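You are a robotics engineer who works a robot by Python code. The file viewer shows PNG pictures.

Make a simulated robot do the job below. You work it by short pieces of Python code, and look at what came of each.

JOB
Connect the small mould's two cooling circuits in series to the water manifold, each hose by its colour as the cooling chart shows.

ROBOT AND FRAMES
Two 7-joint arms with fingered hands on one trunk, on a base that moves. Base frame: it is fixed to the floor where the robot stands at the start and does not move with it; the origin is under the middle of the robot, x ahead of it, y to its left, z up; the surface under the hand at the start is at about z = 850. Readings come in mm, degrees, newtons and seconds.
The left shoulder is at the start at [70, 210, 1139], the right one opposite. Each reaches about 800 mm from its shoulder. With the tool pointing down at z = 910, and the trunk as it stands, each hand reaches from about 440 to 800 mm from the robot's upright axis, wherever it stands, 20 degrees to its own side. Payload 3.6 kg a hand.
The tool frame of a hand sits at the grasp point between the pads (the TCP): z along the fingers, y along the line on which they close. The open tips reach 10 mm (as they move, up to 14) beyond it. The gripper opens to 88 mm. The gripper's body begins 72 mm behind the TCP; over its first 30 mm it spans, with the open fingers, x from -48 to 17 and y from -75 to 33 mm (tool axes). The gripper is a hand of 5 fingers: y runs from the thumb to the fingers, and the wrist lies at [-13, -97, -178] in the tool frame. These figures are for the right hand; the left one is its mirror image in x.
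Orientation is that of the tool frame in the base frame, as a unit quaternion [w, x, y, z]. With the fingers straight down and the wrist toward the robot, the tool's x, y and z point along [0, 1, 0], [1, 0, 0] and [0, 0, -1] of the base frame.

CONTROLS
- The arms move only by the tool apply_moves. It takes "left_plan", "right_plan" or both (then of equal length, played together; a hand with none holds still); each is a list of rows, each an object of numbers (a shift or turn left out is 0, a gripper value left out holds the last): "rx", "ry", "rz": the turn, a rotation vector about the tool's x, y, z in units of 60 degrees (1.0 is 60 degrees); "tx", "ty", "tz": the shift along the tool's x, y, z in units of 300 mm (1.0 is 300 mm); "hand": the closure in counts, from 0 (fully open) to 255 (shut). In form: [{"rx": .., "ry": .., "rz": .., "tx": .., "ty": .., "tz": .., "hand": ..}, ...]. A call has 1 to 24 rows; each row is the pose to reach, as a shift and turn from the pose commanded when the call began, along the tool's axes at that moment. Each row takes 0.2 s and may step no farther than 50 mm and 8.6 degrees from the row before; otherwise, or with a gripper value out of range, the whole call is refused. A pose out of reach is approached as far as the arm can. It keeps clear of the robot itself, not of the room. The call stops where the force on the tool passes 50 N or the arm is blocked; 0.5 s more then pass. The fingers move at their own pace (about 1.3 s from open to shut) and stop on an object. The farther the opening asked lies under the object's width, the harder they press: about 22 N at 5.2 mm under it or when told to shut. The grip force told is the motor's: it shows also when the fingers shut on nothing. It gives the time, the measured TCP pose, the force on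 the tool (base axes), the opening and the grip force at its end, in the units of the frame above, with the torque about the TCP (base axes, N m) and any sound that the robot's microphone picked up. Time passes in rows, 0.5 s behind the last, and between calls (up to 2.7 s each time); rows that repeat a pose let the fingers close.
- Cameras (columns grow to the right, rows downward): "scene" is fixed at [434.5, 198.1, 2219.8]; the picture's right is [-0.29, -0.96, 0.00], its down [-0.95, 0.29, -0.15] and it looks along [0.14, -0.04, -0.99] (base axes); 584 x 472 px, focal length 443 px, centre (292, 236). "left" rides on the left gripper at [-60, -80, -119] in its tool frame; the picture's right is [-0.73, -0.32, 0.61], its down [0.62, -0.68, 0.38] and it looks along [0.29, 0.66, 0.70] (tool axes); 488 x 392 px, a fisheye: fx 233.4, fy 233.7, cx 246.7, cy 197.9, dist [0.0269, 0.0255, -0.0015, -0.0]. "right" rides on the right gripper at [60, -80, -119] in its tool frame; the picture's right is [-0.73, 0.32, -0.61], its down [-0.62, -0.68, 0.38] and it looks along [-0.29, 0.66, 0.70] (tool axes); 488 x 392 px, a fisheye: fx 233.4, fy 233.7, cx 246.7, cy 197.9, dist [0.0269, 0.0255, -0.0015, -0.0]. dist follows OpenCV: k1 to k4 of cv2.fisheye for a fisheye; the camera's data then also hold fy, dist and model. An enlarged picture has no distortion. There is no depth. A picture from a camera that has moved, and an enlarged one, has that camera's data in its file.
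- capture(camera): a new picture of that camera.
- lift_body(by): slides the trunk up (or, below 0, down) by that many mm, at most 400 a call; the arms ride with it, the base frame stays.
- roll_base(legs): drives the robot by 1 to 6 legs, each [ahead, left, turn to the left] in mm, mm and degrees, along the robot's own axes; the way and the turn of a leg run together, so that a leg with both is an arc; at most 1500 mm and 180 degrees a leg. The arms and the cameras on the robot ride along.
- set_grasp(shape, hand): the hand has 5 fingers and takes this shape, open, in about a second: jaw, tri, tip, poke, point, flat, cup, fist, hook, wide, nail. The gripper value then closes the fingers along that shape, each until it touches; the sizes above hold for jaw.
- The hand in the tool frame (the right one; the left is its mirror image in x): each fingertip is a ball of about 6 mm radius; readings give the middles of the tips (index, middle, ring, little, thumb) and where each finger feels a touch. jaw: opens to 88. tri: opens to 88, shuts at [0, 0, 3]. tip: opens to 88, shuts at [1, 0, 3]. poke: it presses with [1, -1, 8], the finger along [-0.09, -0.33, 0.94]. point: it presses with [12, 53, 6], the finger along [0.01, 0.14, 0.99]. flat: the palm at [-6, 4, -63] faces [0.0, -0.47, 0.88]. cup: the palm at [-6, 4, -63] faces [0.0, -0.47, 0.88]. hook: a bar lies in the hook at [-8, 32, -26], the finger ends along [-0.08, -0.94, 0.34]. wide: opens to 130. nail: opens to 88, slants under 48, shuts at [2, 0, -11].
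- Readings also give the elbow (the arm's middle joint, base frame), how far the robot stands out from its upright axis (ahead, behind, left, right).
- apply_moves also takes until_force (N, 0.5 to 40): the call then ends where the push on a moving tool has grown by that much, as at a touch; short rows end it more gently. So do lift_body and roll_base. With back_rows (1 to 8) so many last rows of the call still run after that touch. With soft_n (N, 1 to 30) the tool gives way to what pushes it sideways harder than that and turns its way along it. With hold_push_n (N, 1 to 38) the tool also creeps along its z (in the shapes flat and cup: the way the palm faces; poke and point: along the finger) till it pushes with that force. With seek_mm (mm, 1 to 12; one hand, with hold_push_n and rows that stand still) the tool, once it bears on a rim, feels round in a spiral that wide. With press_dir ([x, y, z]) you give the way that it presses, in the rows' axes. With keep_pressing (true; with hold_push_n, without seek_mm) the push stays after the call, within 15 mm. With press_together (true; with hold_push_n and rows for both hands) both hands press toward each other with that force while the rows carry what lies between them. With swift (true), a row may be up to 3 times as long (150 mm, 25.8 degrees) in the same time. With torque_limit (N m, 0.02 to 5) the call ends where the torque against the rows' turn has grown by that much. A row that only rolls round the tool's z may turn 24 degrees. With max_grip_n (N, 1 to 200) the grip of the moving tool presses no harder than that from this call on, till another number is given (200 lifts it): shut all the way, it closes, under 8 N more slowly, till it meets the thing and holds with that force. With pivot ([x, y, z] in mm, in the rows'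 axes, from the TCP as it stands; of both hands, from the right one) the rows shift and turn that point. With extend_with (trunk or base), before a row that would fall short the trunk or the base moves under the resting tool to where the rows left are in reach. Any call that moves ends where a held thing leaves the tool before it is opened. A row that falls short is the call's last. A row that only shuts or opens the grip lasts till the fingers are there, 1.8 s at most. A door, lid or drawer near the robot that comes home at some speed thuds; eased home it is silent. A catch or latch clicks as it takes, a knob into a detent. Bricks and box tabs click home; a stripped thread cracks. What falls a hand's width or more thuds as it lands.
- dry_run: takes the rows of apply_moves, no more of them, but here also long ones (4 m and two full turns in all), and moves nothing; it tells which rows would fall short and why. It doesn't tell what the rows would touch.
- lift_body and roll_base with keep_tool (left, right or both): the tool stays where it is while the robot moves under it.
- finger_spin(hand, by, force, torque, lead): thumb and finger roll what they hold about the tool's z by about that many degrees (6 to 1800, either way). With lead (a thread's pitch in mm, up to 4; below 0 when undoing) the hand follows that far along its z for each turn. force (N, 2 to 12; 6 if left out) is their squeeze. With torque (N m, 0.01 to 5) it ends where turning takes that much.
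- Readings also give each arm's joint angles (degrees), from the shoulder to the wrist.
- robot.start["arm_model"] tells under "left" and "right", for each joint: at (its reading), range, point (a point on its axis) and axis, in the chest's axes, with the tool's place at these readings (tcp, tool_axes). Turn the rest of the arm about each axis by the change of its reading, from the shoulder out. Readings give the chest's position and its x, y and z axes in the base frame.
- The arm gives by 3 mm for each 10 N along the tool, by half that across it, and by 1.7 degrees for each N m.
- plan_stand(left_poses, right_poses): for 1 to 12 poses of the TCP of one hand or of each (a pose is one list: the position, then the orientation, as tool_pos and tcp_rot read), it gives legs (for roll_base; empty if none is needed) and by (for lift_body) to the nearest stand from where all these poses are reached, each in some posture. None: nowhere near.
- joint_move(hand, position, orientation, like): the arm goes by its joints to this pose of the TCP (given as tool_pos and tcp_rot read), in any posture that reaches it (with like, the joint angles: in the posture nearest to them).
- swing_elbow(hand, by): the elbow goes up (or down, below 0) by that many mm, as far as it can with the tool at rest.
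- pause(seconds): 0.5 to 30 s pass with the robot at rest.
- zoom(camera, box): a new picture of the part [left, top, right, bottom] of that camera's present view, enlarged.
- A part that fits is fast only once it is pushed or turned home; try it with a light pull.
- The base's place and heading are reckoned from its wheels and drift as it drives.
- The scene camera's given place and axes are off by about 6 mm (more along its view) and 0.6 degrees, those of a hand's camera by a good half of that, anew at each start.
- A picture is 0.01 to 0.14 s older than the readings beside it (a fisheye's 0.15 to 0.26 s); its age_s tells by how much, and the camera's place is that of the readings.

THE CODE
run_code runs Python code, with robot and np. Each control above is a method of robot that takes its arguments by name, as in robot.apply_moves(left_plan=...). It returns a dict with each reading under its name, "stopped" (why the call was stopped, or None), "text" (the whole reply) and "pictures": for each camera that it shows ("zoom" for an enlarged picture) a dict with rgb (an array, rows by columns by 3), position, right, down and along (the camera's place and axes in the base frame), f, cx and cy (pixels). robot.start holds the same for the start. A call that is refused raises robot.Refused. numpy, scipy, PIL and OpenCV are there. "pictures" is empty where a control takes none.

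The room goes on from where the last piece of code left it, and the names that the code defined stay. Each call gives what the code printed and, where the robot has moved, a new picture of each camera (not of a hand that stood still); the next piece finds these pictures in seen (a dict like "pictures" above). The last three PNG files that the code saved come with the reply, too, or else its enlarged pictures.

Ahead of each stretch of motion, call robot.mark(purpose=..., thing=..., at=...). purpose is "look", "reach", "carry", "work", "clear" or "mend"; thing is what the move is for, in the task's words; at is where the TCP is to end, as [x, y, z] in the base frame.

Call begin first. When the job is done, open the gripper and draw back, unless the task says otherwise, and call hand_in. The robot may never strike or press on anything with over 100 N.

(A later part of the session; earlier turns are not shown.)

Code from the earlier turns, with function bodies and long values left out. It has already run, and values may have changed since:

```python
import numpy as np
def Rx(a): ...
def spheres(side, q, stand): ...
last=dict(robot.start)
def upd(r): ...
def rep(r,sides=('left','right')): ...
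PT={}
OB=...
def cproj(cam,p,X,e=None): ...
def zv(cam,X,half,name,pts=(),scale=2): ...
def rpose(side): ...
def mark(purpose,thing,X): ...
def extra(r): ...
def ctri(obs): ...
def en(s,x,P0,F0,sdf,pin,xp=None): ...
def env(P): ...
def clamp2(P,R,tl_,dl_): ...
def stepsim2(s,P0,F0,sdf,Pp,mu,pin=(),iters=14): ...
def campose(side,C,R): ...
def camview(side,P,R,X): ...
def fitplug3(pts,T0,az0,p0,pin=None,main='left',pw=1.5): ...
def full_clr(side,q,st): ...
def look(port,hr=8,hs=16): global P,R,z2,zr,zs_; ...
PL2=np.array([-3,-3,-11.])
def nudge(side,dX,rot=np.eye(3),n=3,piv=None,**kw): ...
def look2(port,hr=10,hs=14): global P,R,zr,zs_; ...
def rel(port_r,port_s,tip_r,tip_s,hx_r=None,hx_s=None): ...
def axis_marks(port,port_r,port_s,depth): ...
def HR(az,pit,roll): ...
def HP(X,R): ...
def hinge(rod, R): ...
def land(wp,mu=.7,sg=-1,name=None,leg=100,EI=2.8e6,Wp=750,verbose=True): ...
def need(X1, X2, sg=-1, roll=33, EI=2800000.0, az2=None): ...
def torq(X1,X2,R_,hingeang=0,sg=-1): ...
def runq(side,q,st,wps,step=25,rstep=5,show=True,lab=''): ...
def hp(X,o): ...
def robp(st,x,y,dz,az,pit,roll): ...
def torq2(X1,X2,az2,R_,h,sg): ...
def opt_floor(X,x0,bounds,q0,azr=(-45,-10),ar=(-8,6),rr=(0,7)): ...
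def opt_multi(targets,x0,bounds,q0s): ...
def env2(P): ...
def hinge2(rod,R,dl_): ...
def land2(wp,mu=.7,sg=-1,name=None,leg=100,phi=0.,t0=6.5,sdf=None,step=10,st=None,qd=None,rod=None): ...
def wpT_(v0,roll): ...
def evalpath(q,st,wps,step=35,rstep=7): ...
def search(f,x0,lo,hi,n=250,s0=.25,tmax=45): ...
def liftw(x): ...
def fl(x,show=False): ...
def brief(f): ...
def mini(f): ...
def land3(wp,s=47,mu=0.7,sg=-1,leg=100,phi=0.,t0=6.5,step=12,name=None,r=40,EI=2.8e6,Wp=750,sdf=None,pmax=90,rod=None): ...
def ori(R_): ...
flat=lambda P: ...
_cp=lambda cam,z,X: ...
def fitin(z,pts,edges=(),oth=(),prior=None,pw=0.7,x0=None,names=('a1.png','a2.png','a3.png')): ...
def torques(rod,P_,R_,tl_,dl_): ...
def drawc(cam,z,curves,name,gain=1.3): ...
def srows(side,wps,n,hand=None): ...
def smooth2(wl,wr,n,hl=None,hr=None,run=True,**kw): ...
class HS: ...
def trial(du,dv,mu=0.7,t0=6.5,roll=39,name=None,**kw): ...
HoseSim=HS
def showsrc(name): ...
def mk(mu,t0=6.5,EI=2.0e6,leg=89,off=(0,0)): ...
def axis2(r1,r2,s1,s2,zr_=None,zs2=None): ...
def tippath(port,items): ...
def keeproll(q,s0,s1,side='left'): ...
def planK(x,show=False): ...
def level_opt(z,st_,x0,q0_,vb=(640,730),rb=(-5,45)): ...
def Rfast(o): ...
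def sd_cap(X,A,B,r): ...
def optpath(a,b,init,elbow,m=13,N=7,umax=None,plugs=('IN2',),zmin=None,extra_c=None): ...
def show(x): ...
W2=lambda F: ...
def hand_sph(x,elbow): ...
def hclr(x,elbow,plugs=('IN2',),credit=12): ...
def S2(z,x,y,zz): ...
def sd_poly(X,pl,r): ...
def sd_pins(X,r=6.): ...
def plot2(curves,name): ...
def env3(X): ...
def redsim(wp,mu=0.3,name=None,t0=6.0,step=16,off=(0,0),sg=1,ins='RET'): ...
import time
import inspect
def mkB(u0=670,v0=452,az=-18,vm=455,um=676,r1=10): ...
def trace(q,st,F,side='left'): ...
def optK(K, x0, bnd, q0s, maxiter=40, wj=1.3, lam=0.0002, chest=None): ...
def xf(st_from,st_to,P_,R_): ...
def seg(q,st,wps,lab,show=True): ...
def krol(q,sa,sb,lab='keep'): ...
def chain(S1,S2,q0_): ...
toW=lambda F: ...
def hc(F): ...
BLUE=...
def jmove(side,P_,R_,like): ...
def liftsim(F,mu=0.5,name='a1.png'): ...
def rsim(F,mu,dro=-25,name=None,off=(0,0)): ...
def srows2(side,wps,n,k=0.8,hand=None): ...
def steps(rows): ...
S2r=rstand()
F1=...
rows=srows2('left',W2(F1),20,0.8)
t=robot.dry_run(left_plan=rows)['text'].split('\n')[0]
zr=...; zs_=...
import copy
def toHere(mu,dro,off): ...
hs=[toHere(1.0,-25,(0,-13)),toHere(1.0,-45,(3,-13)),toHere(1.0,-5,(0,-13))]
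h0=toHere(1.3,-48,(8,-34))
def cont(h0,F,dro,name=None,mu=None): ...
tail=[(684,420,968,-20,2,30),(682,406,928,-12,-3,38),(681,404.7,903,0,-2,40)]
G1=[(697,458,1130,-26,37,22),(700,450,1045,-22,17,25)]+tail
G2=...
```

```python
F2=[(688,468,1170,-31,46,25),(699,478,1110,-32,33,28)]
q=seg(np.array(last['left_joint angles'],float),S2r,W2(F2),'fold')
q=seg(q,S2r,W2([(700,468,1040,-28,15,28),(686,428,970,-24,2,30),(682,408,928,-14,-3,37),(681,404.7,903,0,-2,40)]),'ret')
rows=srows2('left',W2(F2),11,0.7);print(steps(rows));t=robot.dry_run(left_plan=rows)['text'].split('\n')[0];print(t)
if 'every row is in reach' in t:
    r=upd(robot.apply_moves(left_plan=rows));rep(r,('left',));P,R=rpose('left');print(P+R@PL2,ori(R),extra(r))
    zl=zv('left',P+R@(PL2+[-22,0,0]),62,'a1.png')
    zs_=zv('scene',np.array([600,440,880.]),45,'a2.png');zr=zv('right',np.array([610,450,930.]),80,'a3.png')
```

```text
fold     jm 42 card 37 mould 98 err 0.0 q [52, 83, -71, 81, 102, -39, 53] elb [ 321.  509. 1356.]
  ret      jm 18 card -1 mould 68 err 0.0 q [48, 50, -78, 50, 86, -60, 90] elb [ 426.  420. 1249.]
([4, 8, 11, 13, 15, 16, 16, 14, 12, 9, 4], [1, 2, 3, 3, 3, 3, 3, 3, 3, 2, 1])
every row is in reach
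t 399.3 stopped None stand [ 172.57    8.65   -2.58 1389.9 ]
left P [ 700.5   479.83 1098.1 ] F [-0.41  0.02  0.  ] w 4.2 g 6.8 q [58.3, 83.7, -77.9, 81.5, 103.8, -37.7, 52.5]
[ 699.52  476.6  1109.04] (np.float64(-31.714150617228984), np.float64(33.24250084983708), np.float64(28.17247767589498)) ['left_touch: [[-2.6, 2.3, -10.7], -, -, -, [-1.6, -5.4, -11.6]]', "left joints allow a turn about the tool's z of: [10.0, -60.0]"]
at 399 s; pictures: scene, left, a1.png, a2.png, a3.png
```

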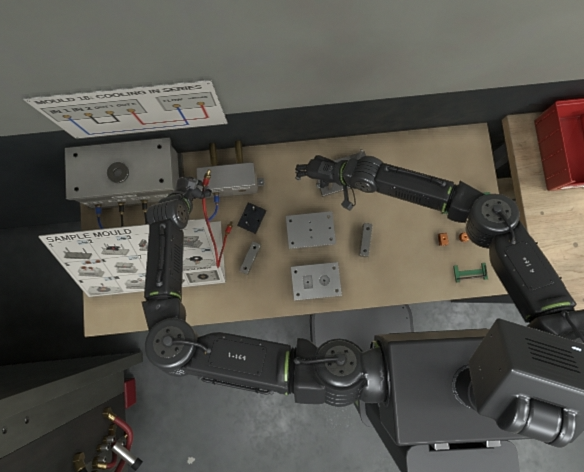

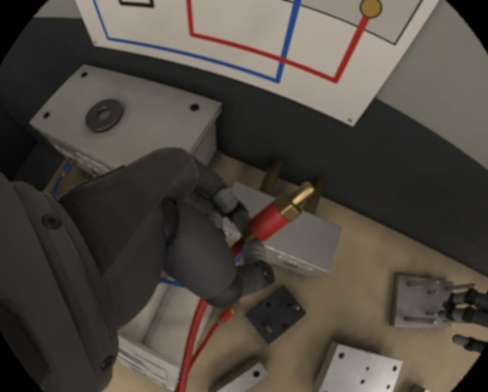

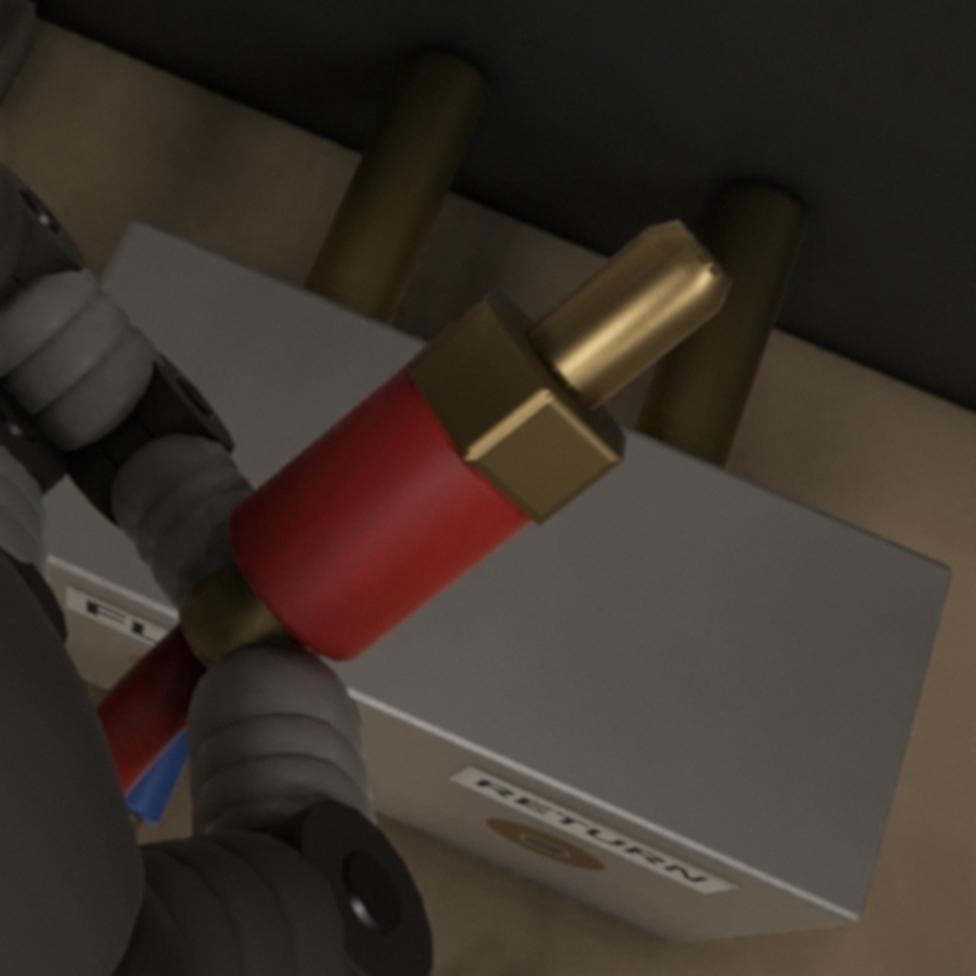

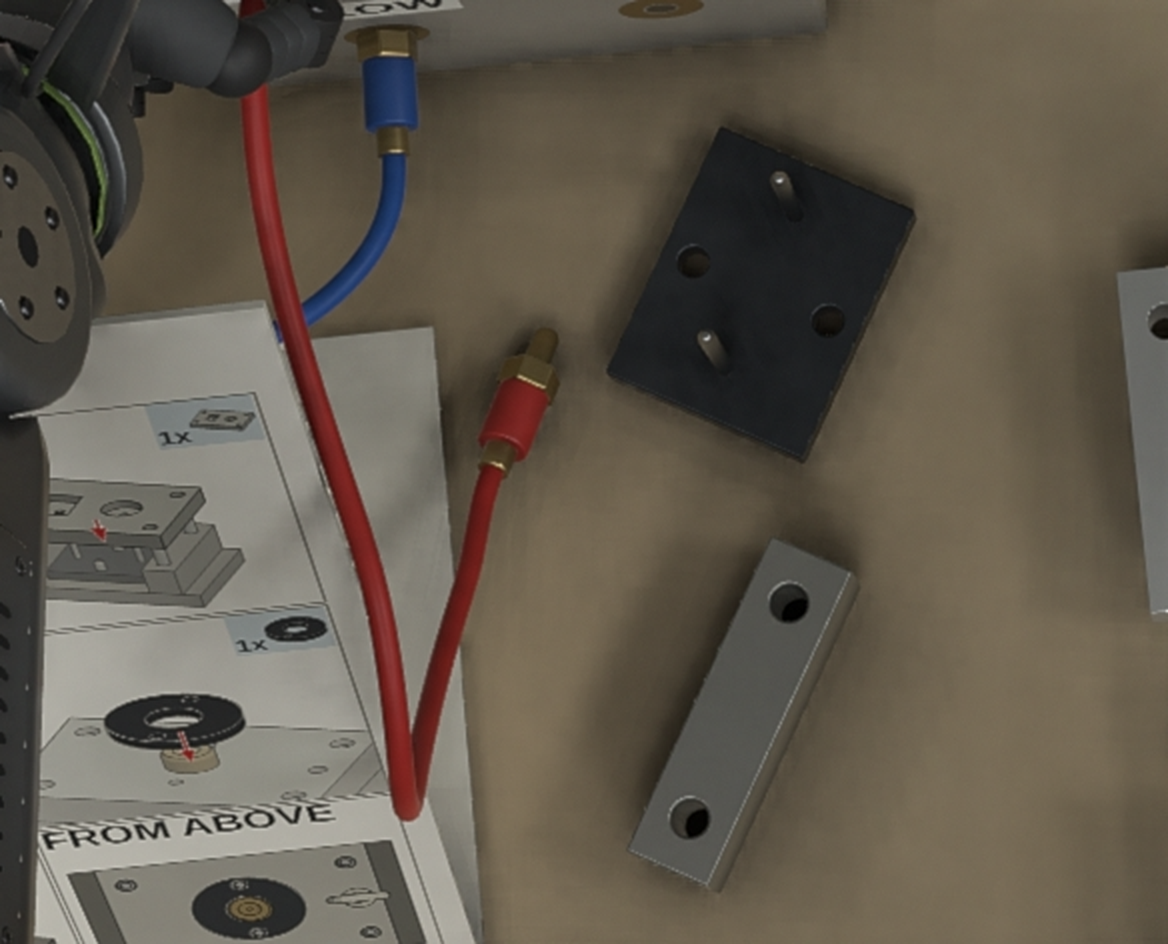

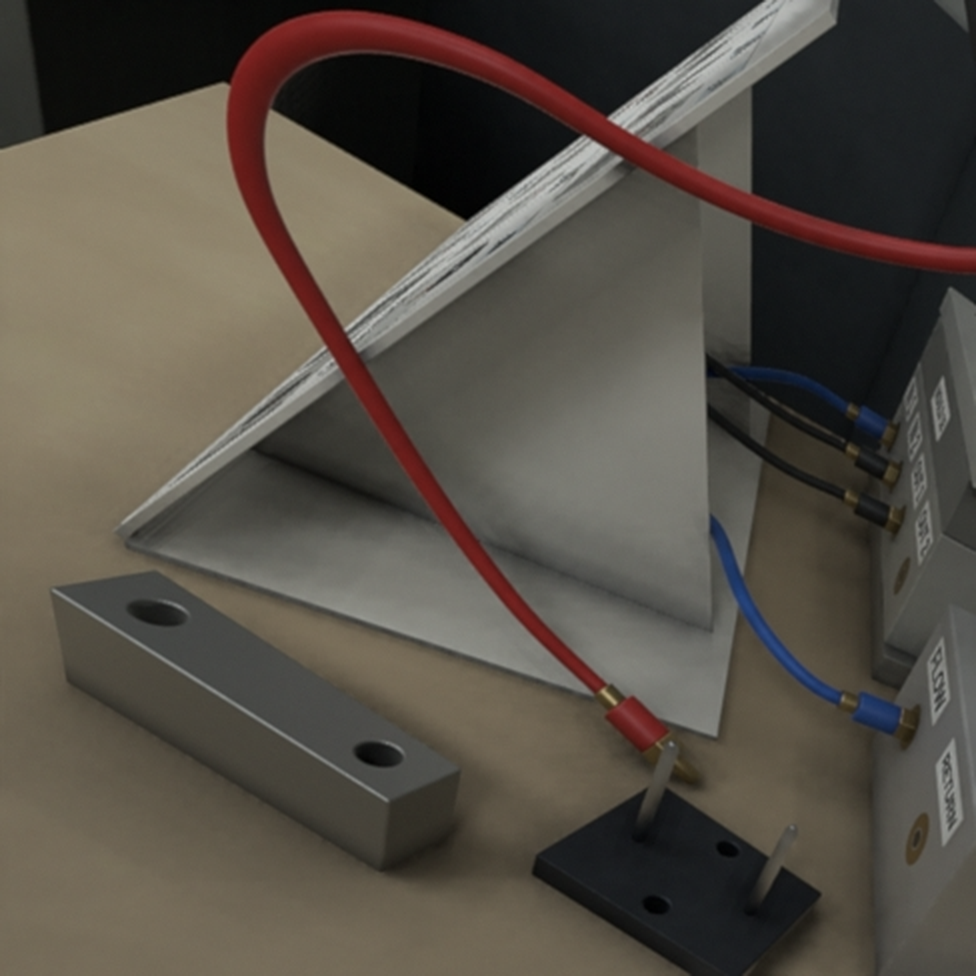

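```python
tl,dl=fitin(zl,[(0,707,250),(14,560,367),(42,290,583)],prior=PL2)
tipF=ctri([('right',zr,692,776),('scene',zs_,547,332)]);barbF=ctri([('right',zr,604,690),('scene',zs_,494,469)]);print(tipF,barbF)
ptsR=np.array([(970,258),(880,248),(780,222),(680,172),(600,128),(520,78),(440,42),(350,30),(280,50),(250,100),(250,170),(280,250),(330,335),(390,430),(450,520),(520,610),(580,670)],float)
ptsS=np.array([(254,100),(262,200),(290,320),(330,450),(372,570),(395,700),(405,800),(425,750),(448,660),(473,560),(490,480)],float)
def pdist(pts,C):
    a,b=C[:-1],C[1:];d=b-a;t=np.clip(((pts[:,None]-a)*d).sum(2)/(d*d).sum(1),0,1);return np.linalg.norm(pts[:,None]-(a+t[...,None]*d),axis=2).min(1)
P,R=rpose('left');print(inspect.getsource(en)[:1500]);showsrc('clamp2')
```

```text
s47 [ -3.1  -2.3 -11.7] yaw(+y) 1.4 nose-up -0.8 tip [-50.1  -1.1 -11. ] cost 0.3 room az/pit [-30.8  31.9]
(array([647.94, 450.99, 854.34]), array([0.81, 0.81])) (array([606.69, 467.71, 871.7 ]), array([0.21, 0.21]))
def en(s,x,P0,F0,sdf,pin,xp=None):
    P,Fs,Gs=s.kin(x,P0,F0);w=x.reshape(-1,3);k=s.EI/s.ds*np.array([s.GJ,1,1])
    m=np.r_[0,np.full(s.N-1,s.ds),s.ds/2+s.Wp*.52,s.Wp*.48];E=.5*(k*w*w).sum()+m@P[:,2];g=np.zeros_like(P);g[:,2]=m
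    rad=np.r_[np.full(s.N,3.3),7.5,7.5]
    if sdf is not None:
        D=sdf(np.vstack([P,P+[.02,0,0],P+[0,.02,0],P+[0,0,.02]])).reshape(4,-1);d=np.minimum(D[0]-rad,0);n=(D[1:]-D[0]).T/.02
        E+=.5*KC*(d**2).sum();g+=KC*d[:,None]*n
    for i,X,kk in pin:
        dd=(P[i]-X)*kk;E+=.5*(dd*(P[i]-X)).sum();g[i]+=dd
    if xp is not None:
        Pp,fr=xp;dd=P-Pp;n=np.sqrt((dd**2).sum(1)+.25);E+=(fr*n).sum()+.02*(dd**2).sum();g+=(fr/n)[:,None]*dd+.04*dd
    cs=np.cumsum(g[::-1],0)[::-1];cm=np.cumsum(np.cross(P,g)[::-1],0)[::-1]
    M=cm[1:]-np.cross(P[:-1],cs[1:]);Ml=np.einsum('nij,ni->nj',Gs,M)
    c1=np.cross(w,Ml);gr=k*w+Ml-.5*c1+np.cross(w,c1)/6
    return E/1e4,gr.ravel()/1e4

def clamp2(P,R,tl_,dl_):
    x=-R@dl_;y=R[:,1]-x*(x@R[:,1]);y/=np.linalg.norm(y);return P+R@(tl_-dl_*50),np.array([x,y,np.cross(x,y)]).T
at 399 s; pictures: a1.png
```

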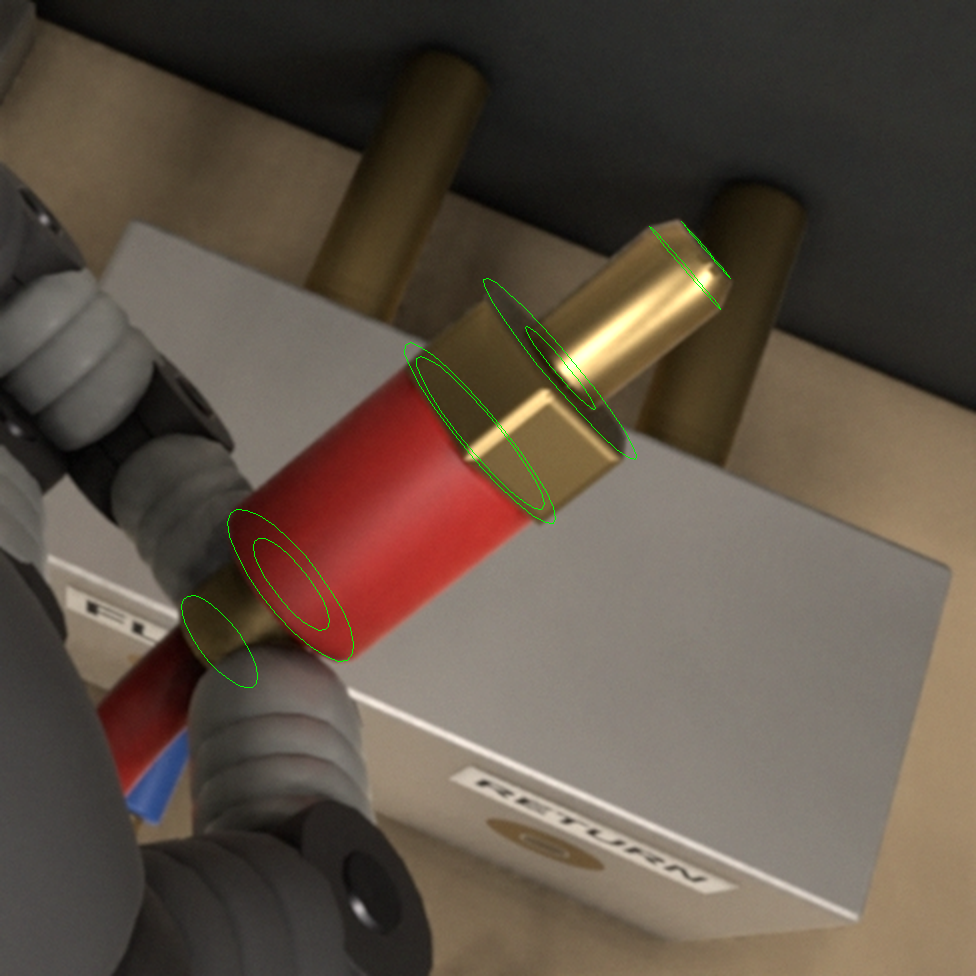

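```python
def rolled(F0,deg):return F0@Rx(deg)
def shape(EI,GJ,ro,x0=None,leg=146):
    h=HoseSim(leg=leg,EI=EI,mu=1.0,sg=1,sdf=env3);s=h.rod;s.GJ=GJ
    if x0 is not None:s.x=x0.copy()
    P0,F0=clamp2(P,R,tl,dl);C=s.solve(P0,rolled(F0,ro),pin=[(s.N+1,tipF[0],30.)],it=500);return C,s
def err(C):
    a=pdist(ptsR,np.array([cproj('right',zr,X)[0]*2 for X in C]));b=pdist(ptsS,np.array([cproj('scene',zs_,X)[0]*2 for X in C]))
    return np.sqrt((a**2).mean())*0.25,np.sqrt((b**2).mean())*0.22
h_=copy.deepcopy(h0);h_.run(toW(np.array(F2)+[0,0,0,0,0,-48]),step=16);x0=h_.rod.x.copy();x0[:3]=0;print(h_.rod.GJ)
t=time.time();res=[]
for EI in(2e6,4e6):
  for GJ in(0.1,h_.rod.GJ):
    for ro in(-40,0,30,60):
        C,s_=shape(EI,GJ,ro,x0);e=err(C);res.append((np.hypot(*e),EI,GJ,ro,C));print(EI,GJ,ro,np.round(e,1),C[-2].round())
print(time.time()-t)
b=min(res,key=lambda x:x[0]);drawc('scene',zs_,[b[4]],'a2.png');drawc('right',zr,[b[4]],'a3.png')
```

```text
1.2
2000000.0 0.1 -40 [95.8 57.6] [656. 495. 829.]
2000000.0 0.1 0 [96.7 58.1] [657. 495. 829.]
2000000.0 0.1 30 [97.3 58.3] [657. 494. 829.]
2000000.0 0.1 60 [97.8 58.6] [658. 494. 829.]
2000000.0 1.2 -40 [67.8 53.4] [650. 496. 841.]
2000000.0 1.2 0 [75.6 56.4] [651. 495. 839.]
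2000000.0 1.2 30 [81.7 56.2] [651. 495. 838.]
2000000.0 1.2 60 [87.8 55.3] [650. 494. 836.]
4000000.0 0.1 -40 [78.1 56. ] [648. 491. 849.]
4000000.0 0.1 0 [79.2 56.3] [649. 490. 849.]
4000000.0 0.1 30 [79.8 56.5] [649. 490. 850.]
4000000.0 0.1 60 [80.4 56.6] [649. 490. 850.]
4000000.0 1.2 -40 [57.1 49.5] [646. 489. 861.]
4000000.0 1.2 0 [62.7 54.6] [645. 488. 858.]
4000000.0 1.2 30 [66.1 53.1] [643. 488. 856.]
4000000.0 1.2 60 [68.3 50.5] [640. 486. 855.]
1.997603178024292
at 399 s; pictures: a2.png, a3.png
```

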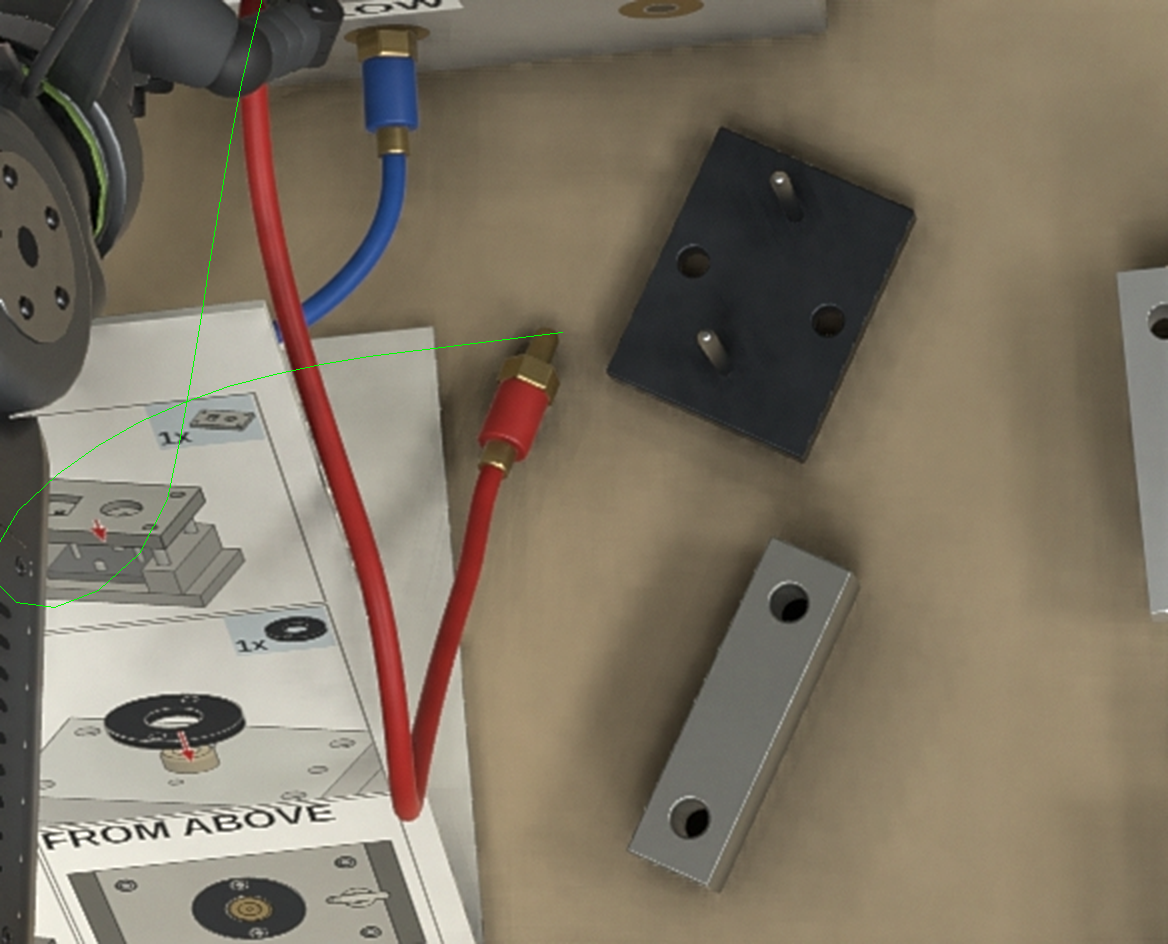

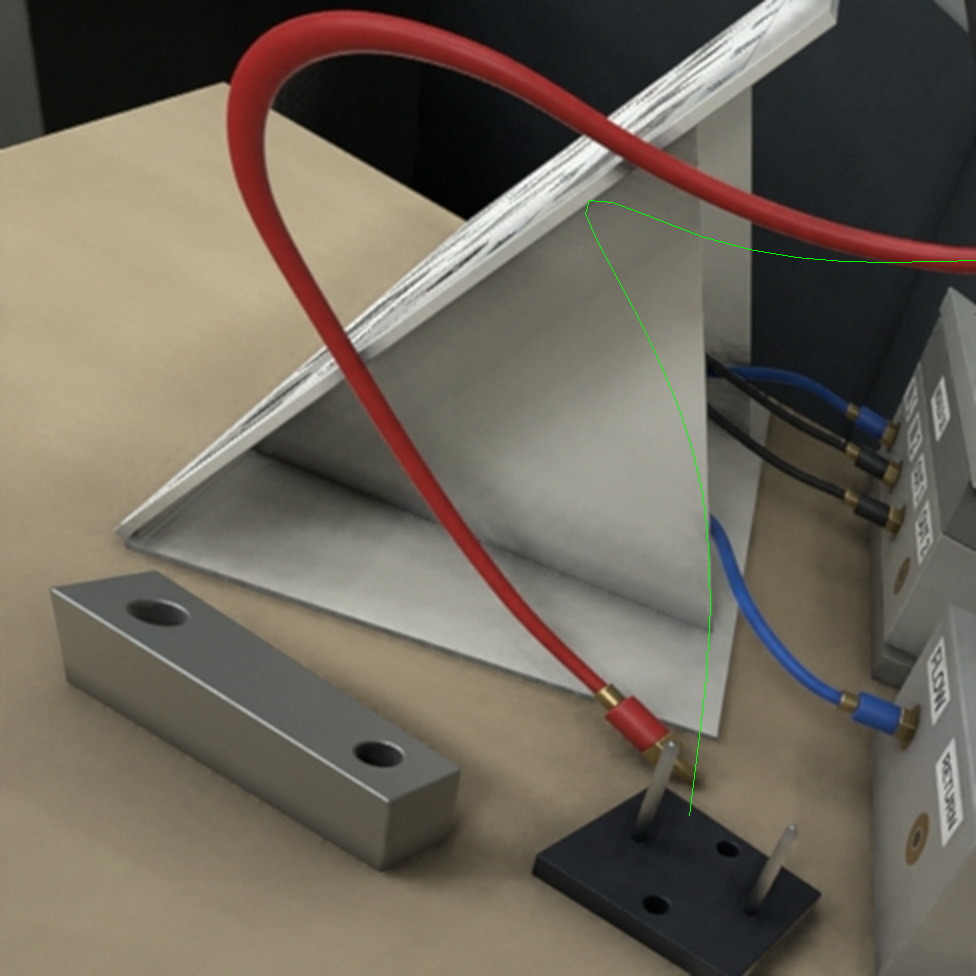

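```python
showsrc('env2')
def shape(EI,GJ,ro,x0=None,leg=146):
    h=HoseSim(leg=leg,EI=EI,mu=1.0,sg=1,sdf=env3);s=h.rod;s.GJ=GJ
    if x0 is not None:s.x=x0.copy()
    P0,F0=clamp2(P,R,tl,dl);F0=rolled(F0,ro);s.x[0]=np.radians(-(ro-ro0));Pp=s.kin(s.x,P0,F0)[0]
    for i in range(12):Pp=stepsim2(s,P0,F0,env3,Pp,0.0,pin=[(s.N+1,tipF[0],300.)],iters=12)
    return Pp,s
F_=h_.cl()[1];Fn=clamp2(P,R,tl,dl)[1];ro0=np.degrees(np.arctan2(F_[:,1]@Fn[:,2],F_[:,1]@Fn[:,1]));print(ro0,np.round(err(h_.Pp),1))
x0=h_.rod.x.copy();t=time.time();res=[]
for EI in(2e6,3.5e6):
  for GJ in(0.3,1.2):
    for ro in(ro0-60,ro0-30,ro0,ro0+30):
        C,s_=shape(EI,GJ,ro,x0);e=err(C);res.append((np.hypot(*e),EI,GJ,ro,C,s_));print(EI,GJ,round(ro),np.round(e,1),C[-2].round())
print(time.time()-t)
b=min(res,key=lambda x:x[0]);drawc('scene',zs_,[b[4]],'a2.png');drawc('right',zr,[b[4]],'a3.png')
```

```text
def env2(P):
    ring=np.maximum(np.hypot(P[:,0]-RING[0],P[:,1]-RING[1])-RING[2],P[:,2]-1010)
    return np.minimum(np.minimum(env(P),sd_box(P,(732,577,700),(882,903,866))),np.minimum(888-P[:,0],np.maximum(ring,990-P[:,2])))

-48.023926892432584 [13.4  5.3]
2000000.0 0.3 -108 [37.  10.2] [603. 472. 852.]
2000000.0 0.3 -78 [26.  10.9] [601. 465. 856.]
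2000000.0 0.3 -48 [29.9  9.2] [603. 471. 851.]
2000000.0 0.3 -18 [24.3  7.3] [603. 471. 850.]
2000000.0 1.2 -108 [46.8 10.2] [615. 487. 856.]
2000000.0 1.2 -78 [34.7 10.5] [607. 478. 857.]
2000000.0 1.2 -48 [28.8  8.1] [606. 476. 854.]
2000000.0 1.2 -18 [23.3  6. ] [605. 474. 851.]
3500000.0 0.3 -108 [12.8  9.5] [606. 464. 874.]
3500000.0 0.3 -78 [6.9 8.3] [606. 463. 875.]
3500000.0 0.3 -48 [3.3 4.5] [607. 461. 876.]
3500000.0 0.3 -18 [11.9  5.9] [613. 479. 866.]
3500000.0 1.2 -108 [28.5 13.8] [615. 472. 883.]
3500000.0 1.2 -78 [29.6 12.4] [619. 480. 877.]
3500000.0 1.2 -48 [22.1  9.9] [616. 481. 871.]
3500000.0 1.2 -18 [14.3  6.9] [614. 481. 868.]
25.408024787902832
at 399 s; pictures: a2.png, a3.png
```

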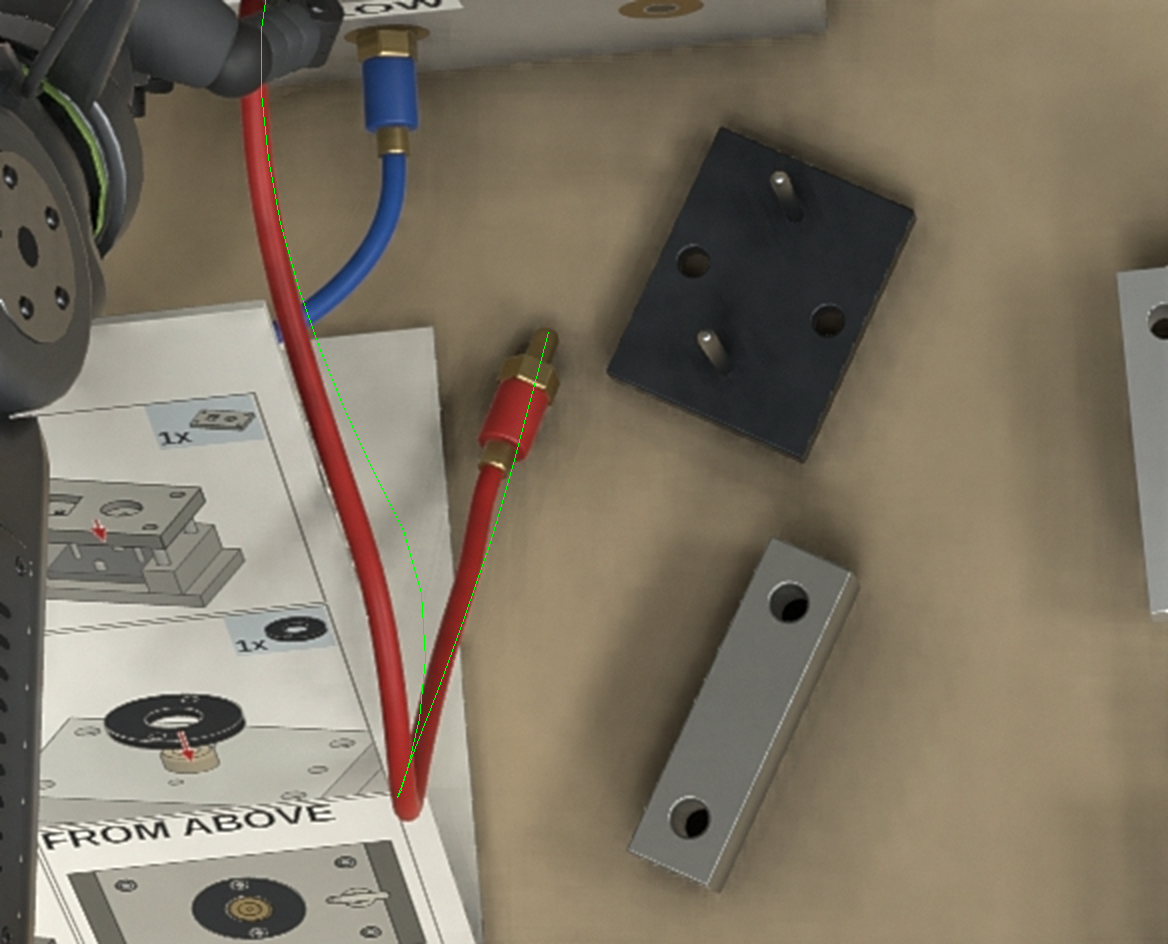

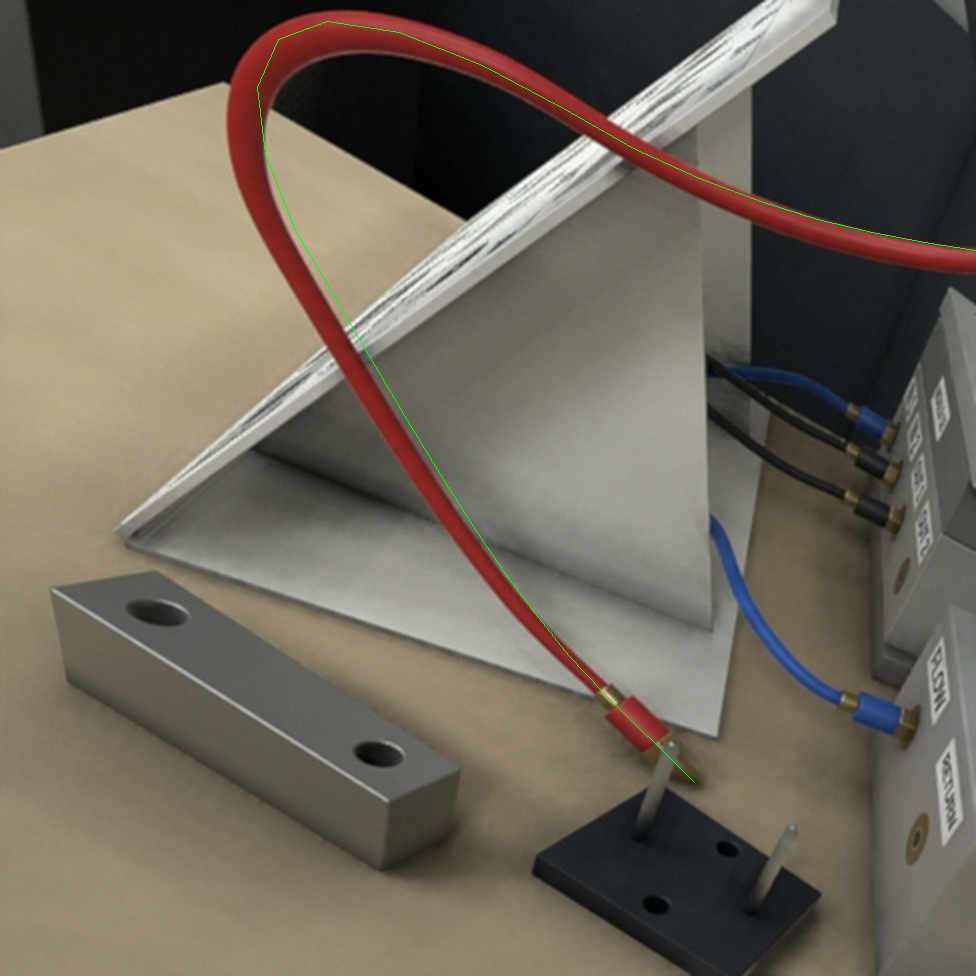

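```python
h1=HoseSim(leg=146,EI=3.5e6,mu=1.0,t0=8.0,sg=1,sdf=env3);h1.rod=copy.deepcopy(b[5]);h1.rod.x[0]=0
h1.P,h1.R=hp(P+R@PL2,(-31.7,33,28-48));h1.phi=0;h1.yaw=0;h1.y0=0;h1.Pp=b[4].copy()
[h1.step(h1.P,h1.R,True) for _ in range(2)];print(np.round(err(h1.Pp),1),h1.Pp[-1].round())
G3=[(700,458,1045,-24,16,26),(688,426,975,-20,3,28),(683,407,928,-12,-2,37),(681,404.7,903,0,-2,40)]
G4=[(700,440,1050,-14,18,26),(688,415,975,-8,4,30),(683,406,928,-4,-2,37),(681,404.7,903,0,-2,40)]
for G_,nm in((G3,'a2.png'),(G4,'a3.png')):
    seg(np.array(last['left_joint angles'],float),S2r,W2(G_),'ret');hh=cont(h1,G_,-48,nm)
```

```text
[36.1 10.3] [725. 502. 856.]
  ret      jm 21 card -1 mould 81 err 0.0 q [51, 50, -84, 50, 90, -58, 90] elb [ 430.  421. 1255.]
tilt 2 (az -1 pit -2) phi 0 yaw -1 free barb [678. 489. 856.] az 3 | after [677. 490. 855.] 1 at bp2 v [630. 409. 897.]
  ret      jm 21 card -1 mould 100 err 0.1 q [51, 50, -83, 50, 90, -58, 90] elb [ 430.  421. 1255.]
tilt 2 (az -0 pit -2) phi 0 yaw -0 free barb [676. 494. 856.] az 12 | after [676. 495. 856.] 11 at bp2 v [630. 407. 898.]
at 399 s; pictures: a2.png, a3.png
```

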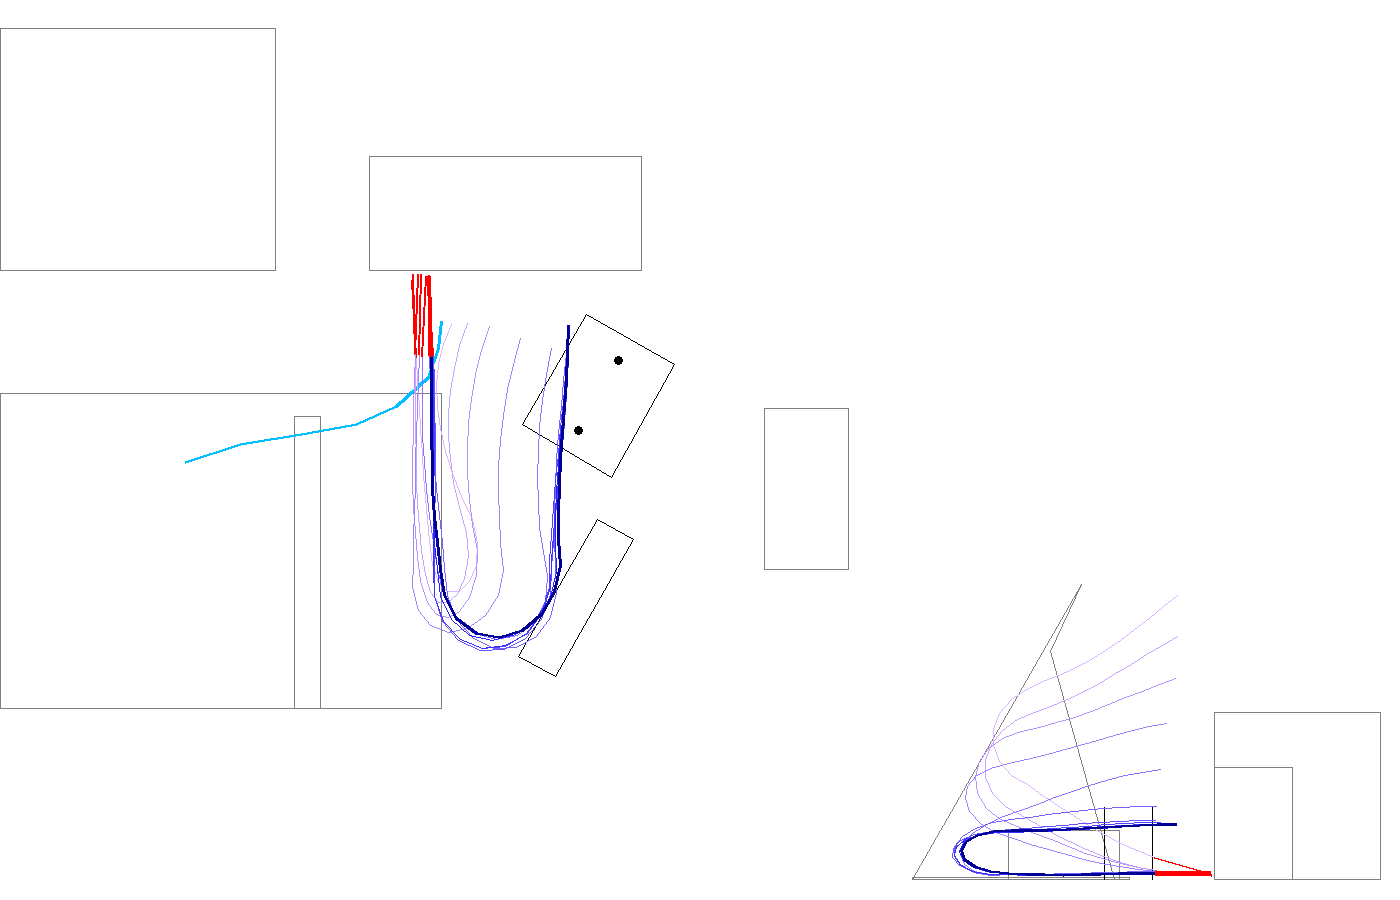

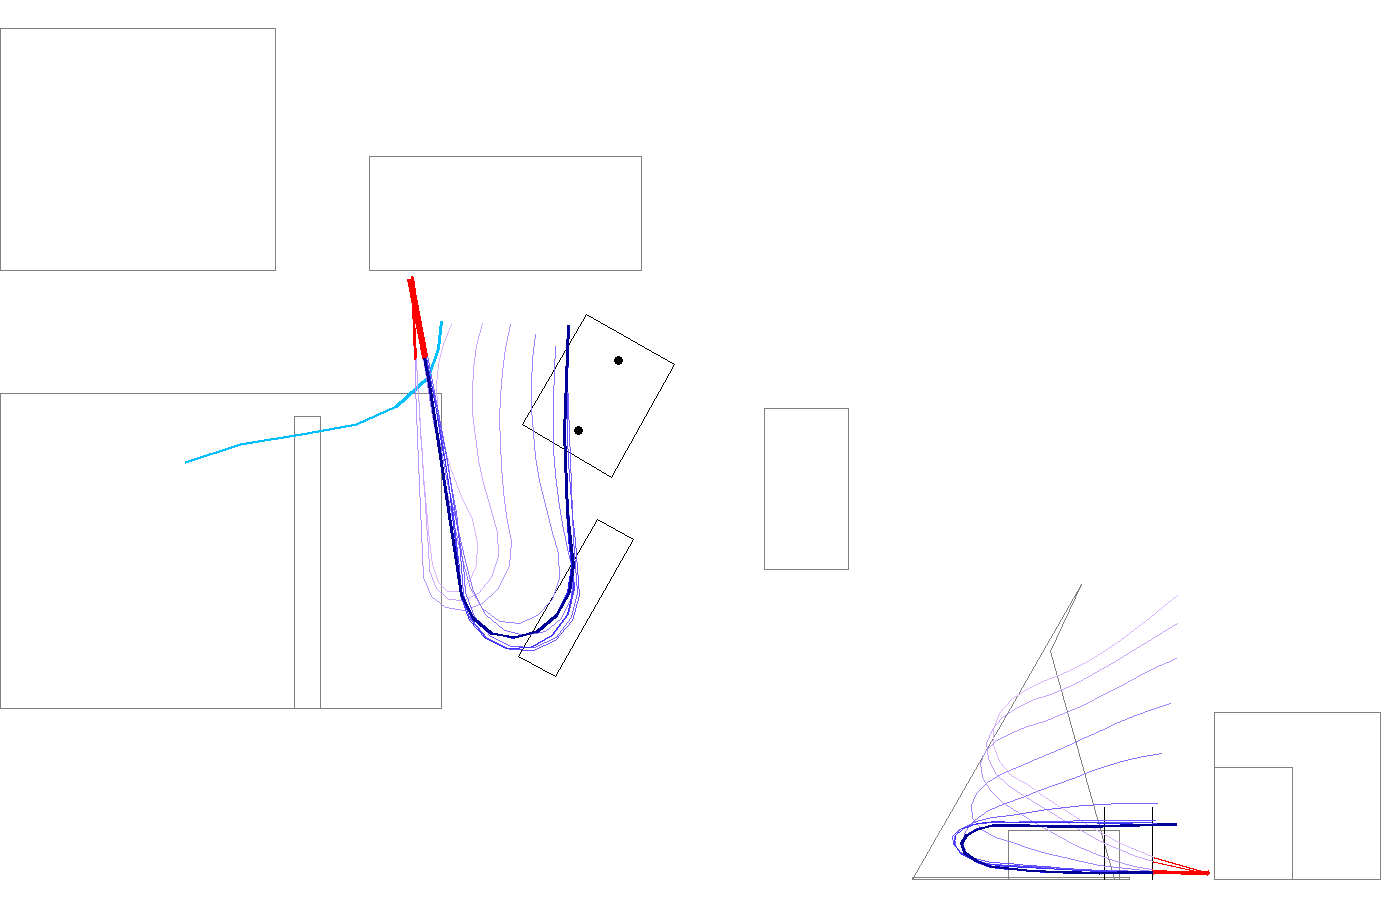

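```python
qn=np.array(last['left_joint angles'],float)
def atpose(f,q0=None,show=True):
    qs,_,_,_=evalpath(qn if q0 is None else q0,S2r,W2(G3[:3]+[f]));X,r_,_,_=spheres('left',qs[-1],S2r);c=OB['card'](X)-r_;p=sd_pins(X)-r_;bl=sd_poly(X,BLUE,3.3)-r_
    if show:print(f,'card',c.min().round(),c.argmin(),'pin',p.min().round(),p.argmin(),'blue',bl.min().round(),'manif',(OB['manif'](X)-r_).min().round(),qs[-1].round())
    return qs[-1]
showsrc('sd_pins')
for f in[(681,404.7,903,0,-2,40),(681,404.7,903,0,-6,40),(681,404.7,903,0,-2,34),(684,404.7,902,0,-2,34),(684,404.7,902,4,-4,34),(684,404.7,902,4,-4,30),(690,404.7,901,2,-2,30),(701,404.7,900,2,-2,30)]:atpose(f)
```

```text
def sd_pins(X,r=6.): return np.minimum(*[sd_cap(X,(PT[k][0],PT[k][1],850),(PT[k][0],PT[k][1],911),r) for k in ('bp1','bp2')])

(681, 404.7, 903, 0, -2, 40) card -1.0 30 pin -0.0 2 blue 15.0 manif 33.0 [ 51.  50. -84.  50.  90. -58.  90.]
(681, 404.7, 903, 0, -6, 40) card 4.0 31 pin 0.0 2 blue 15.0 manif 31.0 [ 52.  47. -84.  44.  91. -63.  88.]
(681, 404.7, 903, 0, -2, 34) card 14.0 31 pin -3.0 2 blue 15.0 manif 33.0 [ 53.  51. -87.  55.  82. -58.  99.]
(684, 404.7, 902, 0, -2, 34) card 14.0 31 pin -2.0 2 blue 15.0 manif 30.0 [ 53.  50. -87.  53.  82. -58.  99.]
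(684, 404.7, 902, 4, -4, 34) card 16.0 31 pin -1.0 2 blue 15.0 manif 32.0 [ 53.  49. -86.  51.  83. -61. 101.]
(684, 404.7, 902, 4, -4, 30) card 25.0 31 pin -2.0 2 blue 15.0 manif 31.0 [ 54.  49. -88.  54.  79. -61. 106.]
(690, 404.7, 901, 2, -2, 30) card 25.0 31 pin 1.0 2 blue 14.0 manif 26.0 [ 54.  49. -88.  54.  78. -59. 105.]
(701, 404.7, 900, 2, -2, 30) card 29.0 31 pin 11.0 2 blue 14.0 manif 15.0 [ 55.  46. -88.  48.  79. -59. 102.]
at 399 s; pictures: none, as the robot has not moved
```

```python
F3=[(700,458,1045,-24,16,26),(688,428,978,-20,4,28),(682,411,938,-13,0,33)]
q=seg(qn,S2r,W2(F3),'down')
rows=srows2('left',W2(F3),15,0.7);print(steps(rows));t=robot.dry_run(left_plan=rows)['text'].split('\n')[0];print(t)
if 'every row is in reach' in t:
    r=upd(robot.apply_moves(left_plan=rows));rep(r,('left',));P,R=rpose('left');print(P+R@PL2,ori(R),extra(r))
    zl=zv('left',P+R@(PL2+[-22,0,0]),62,'a1.png')
    zs_=zv('scene',np.array([620,420,880.]),48,'a2.png');zr=zv('right',np.array([620,430,900.]),80,'a3.png')
```

```text
down     jm 22 card 19 mould 81 err 0.0 q [56, 57, -87, 63, 79, -59, 90] elb [ 420.  443. 1282.]
([2, 4, 7, 9, 12, 14, 16, 20, 23, 22, 18, 14, 12, 8, 4], [1, 2, 3, 3, 3, 4, 4, 4, 4, 4, 3, 3, 3, 2, 1])
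every row is in reach
t 403.0 stopped None stand [ 173.43    7.9    -2.58 1390.1 ]
left P [677.48 416.   928.4 ] F [ 0.23 -0.16  0.4 ] w 4.2 g 7.0 q [55.7, 57.6, -87.0, 64.5, 79.2, -58.7, 90.2]
[681.6  411.52 939.26] (np.float64(-13.180933133077788), np.float64(-0.13261252259805748), np.float64(32.93288913898194)) ['left_touch: [[-2.8, 2.7, -11.1], -, -, -, [-2.7, -6.6, -10.3]]', "left joints allow a turn about the tool's z of: [50.0, -40.0]"]
at 403 s; pictures: scene, left, a1.png, a2.png, a3.png
```

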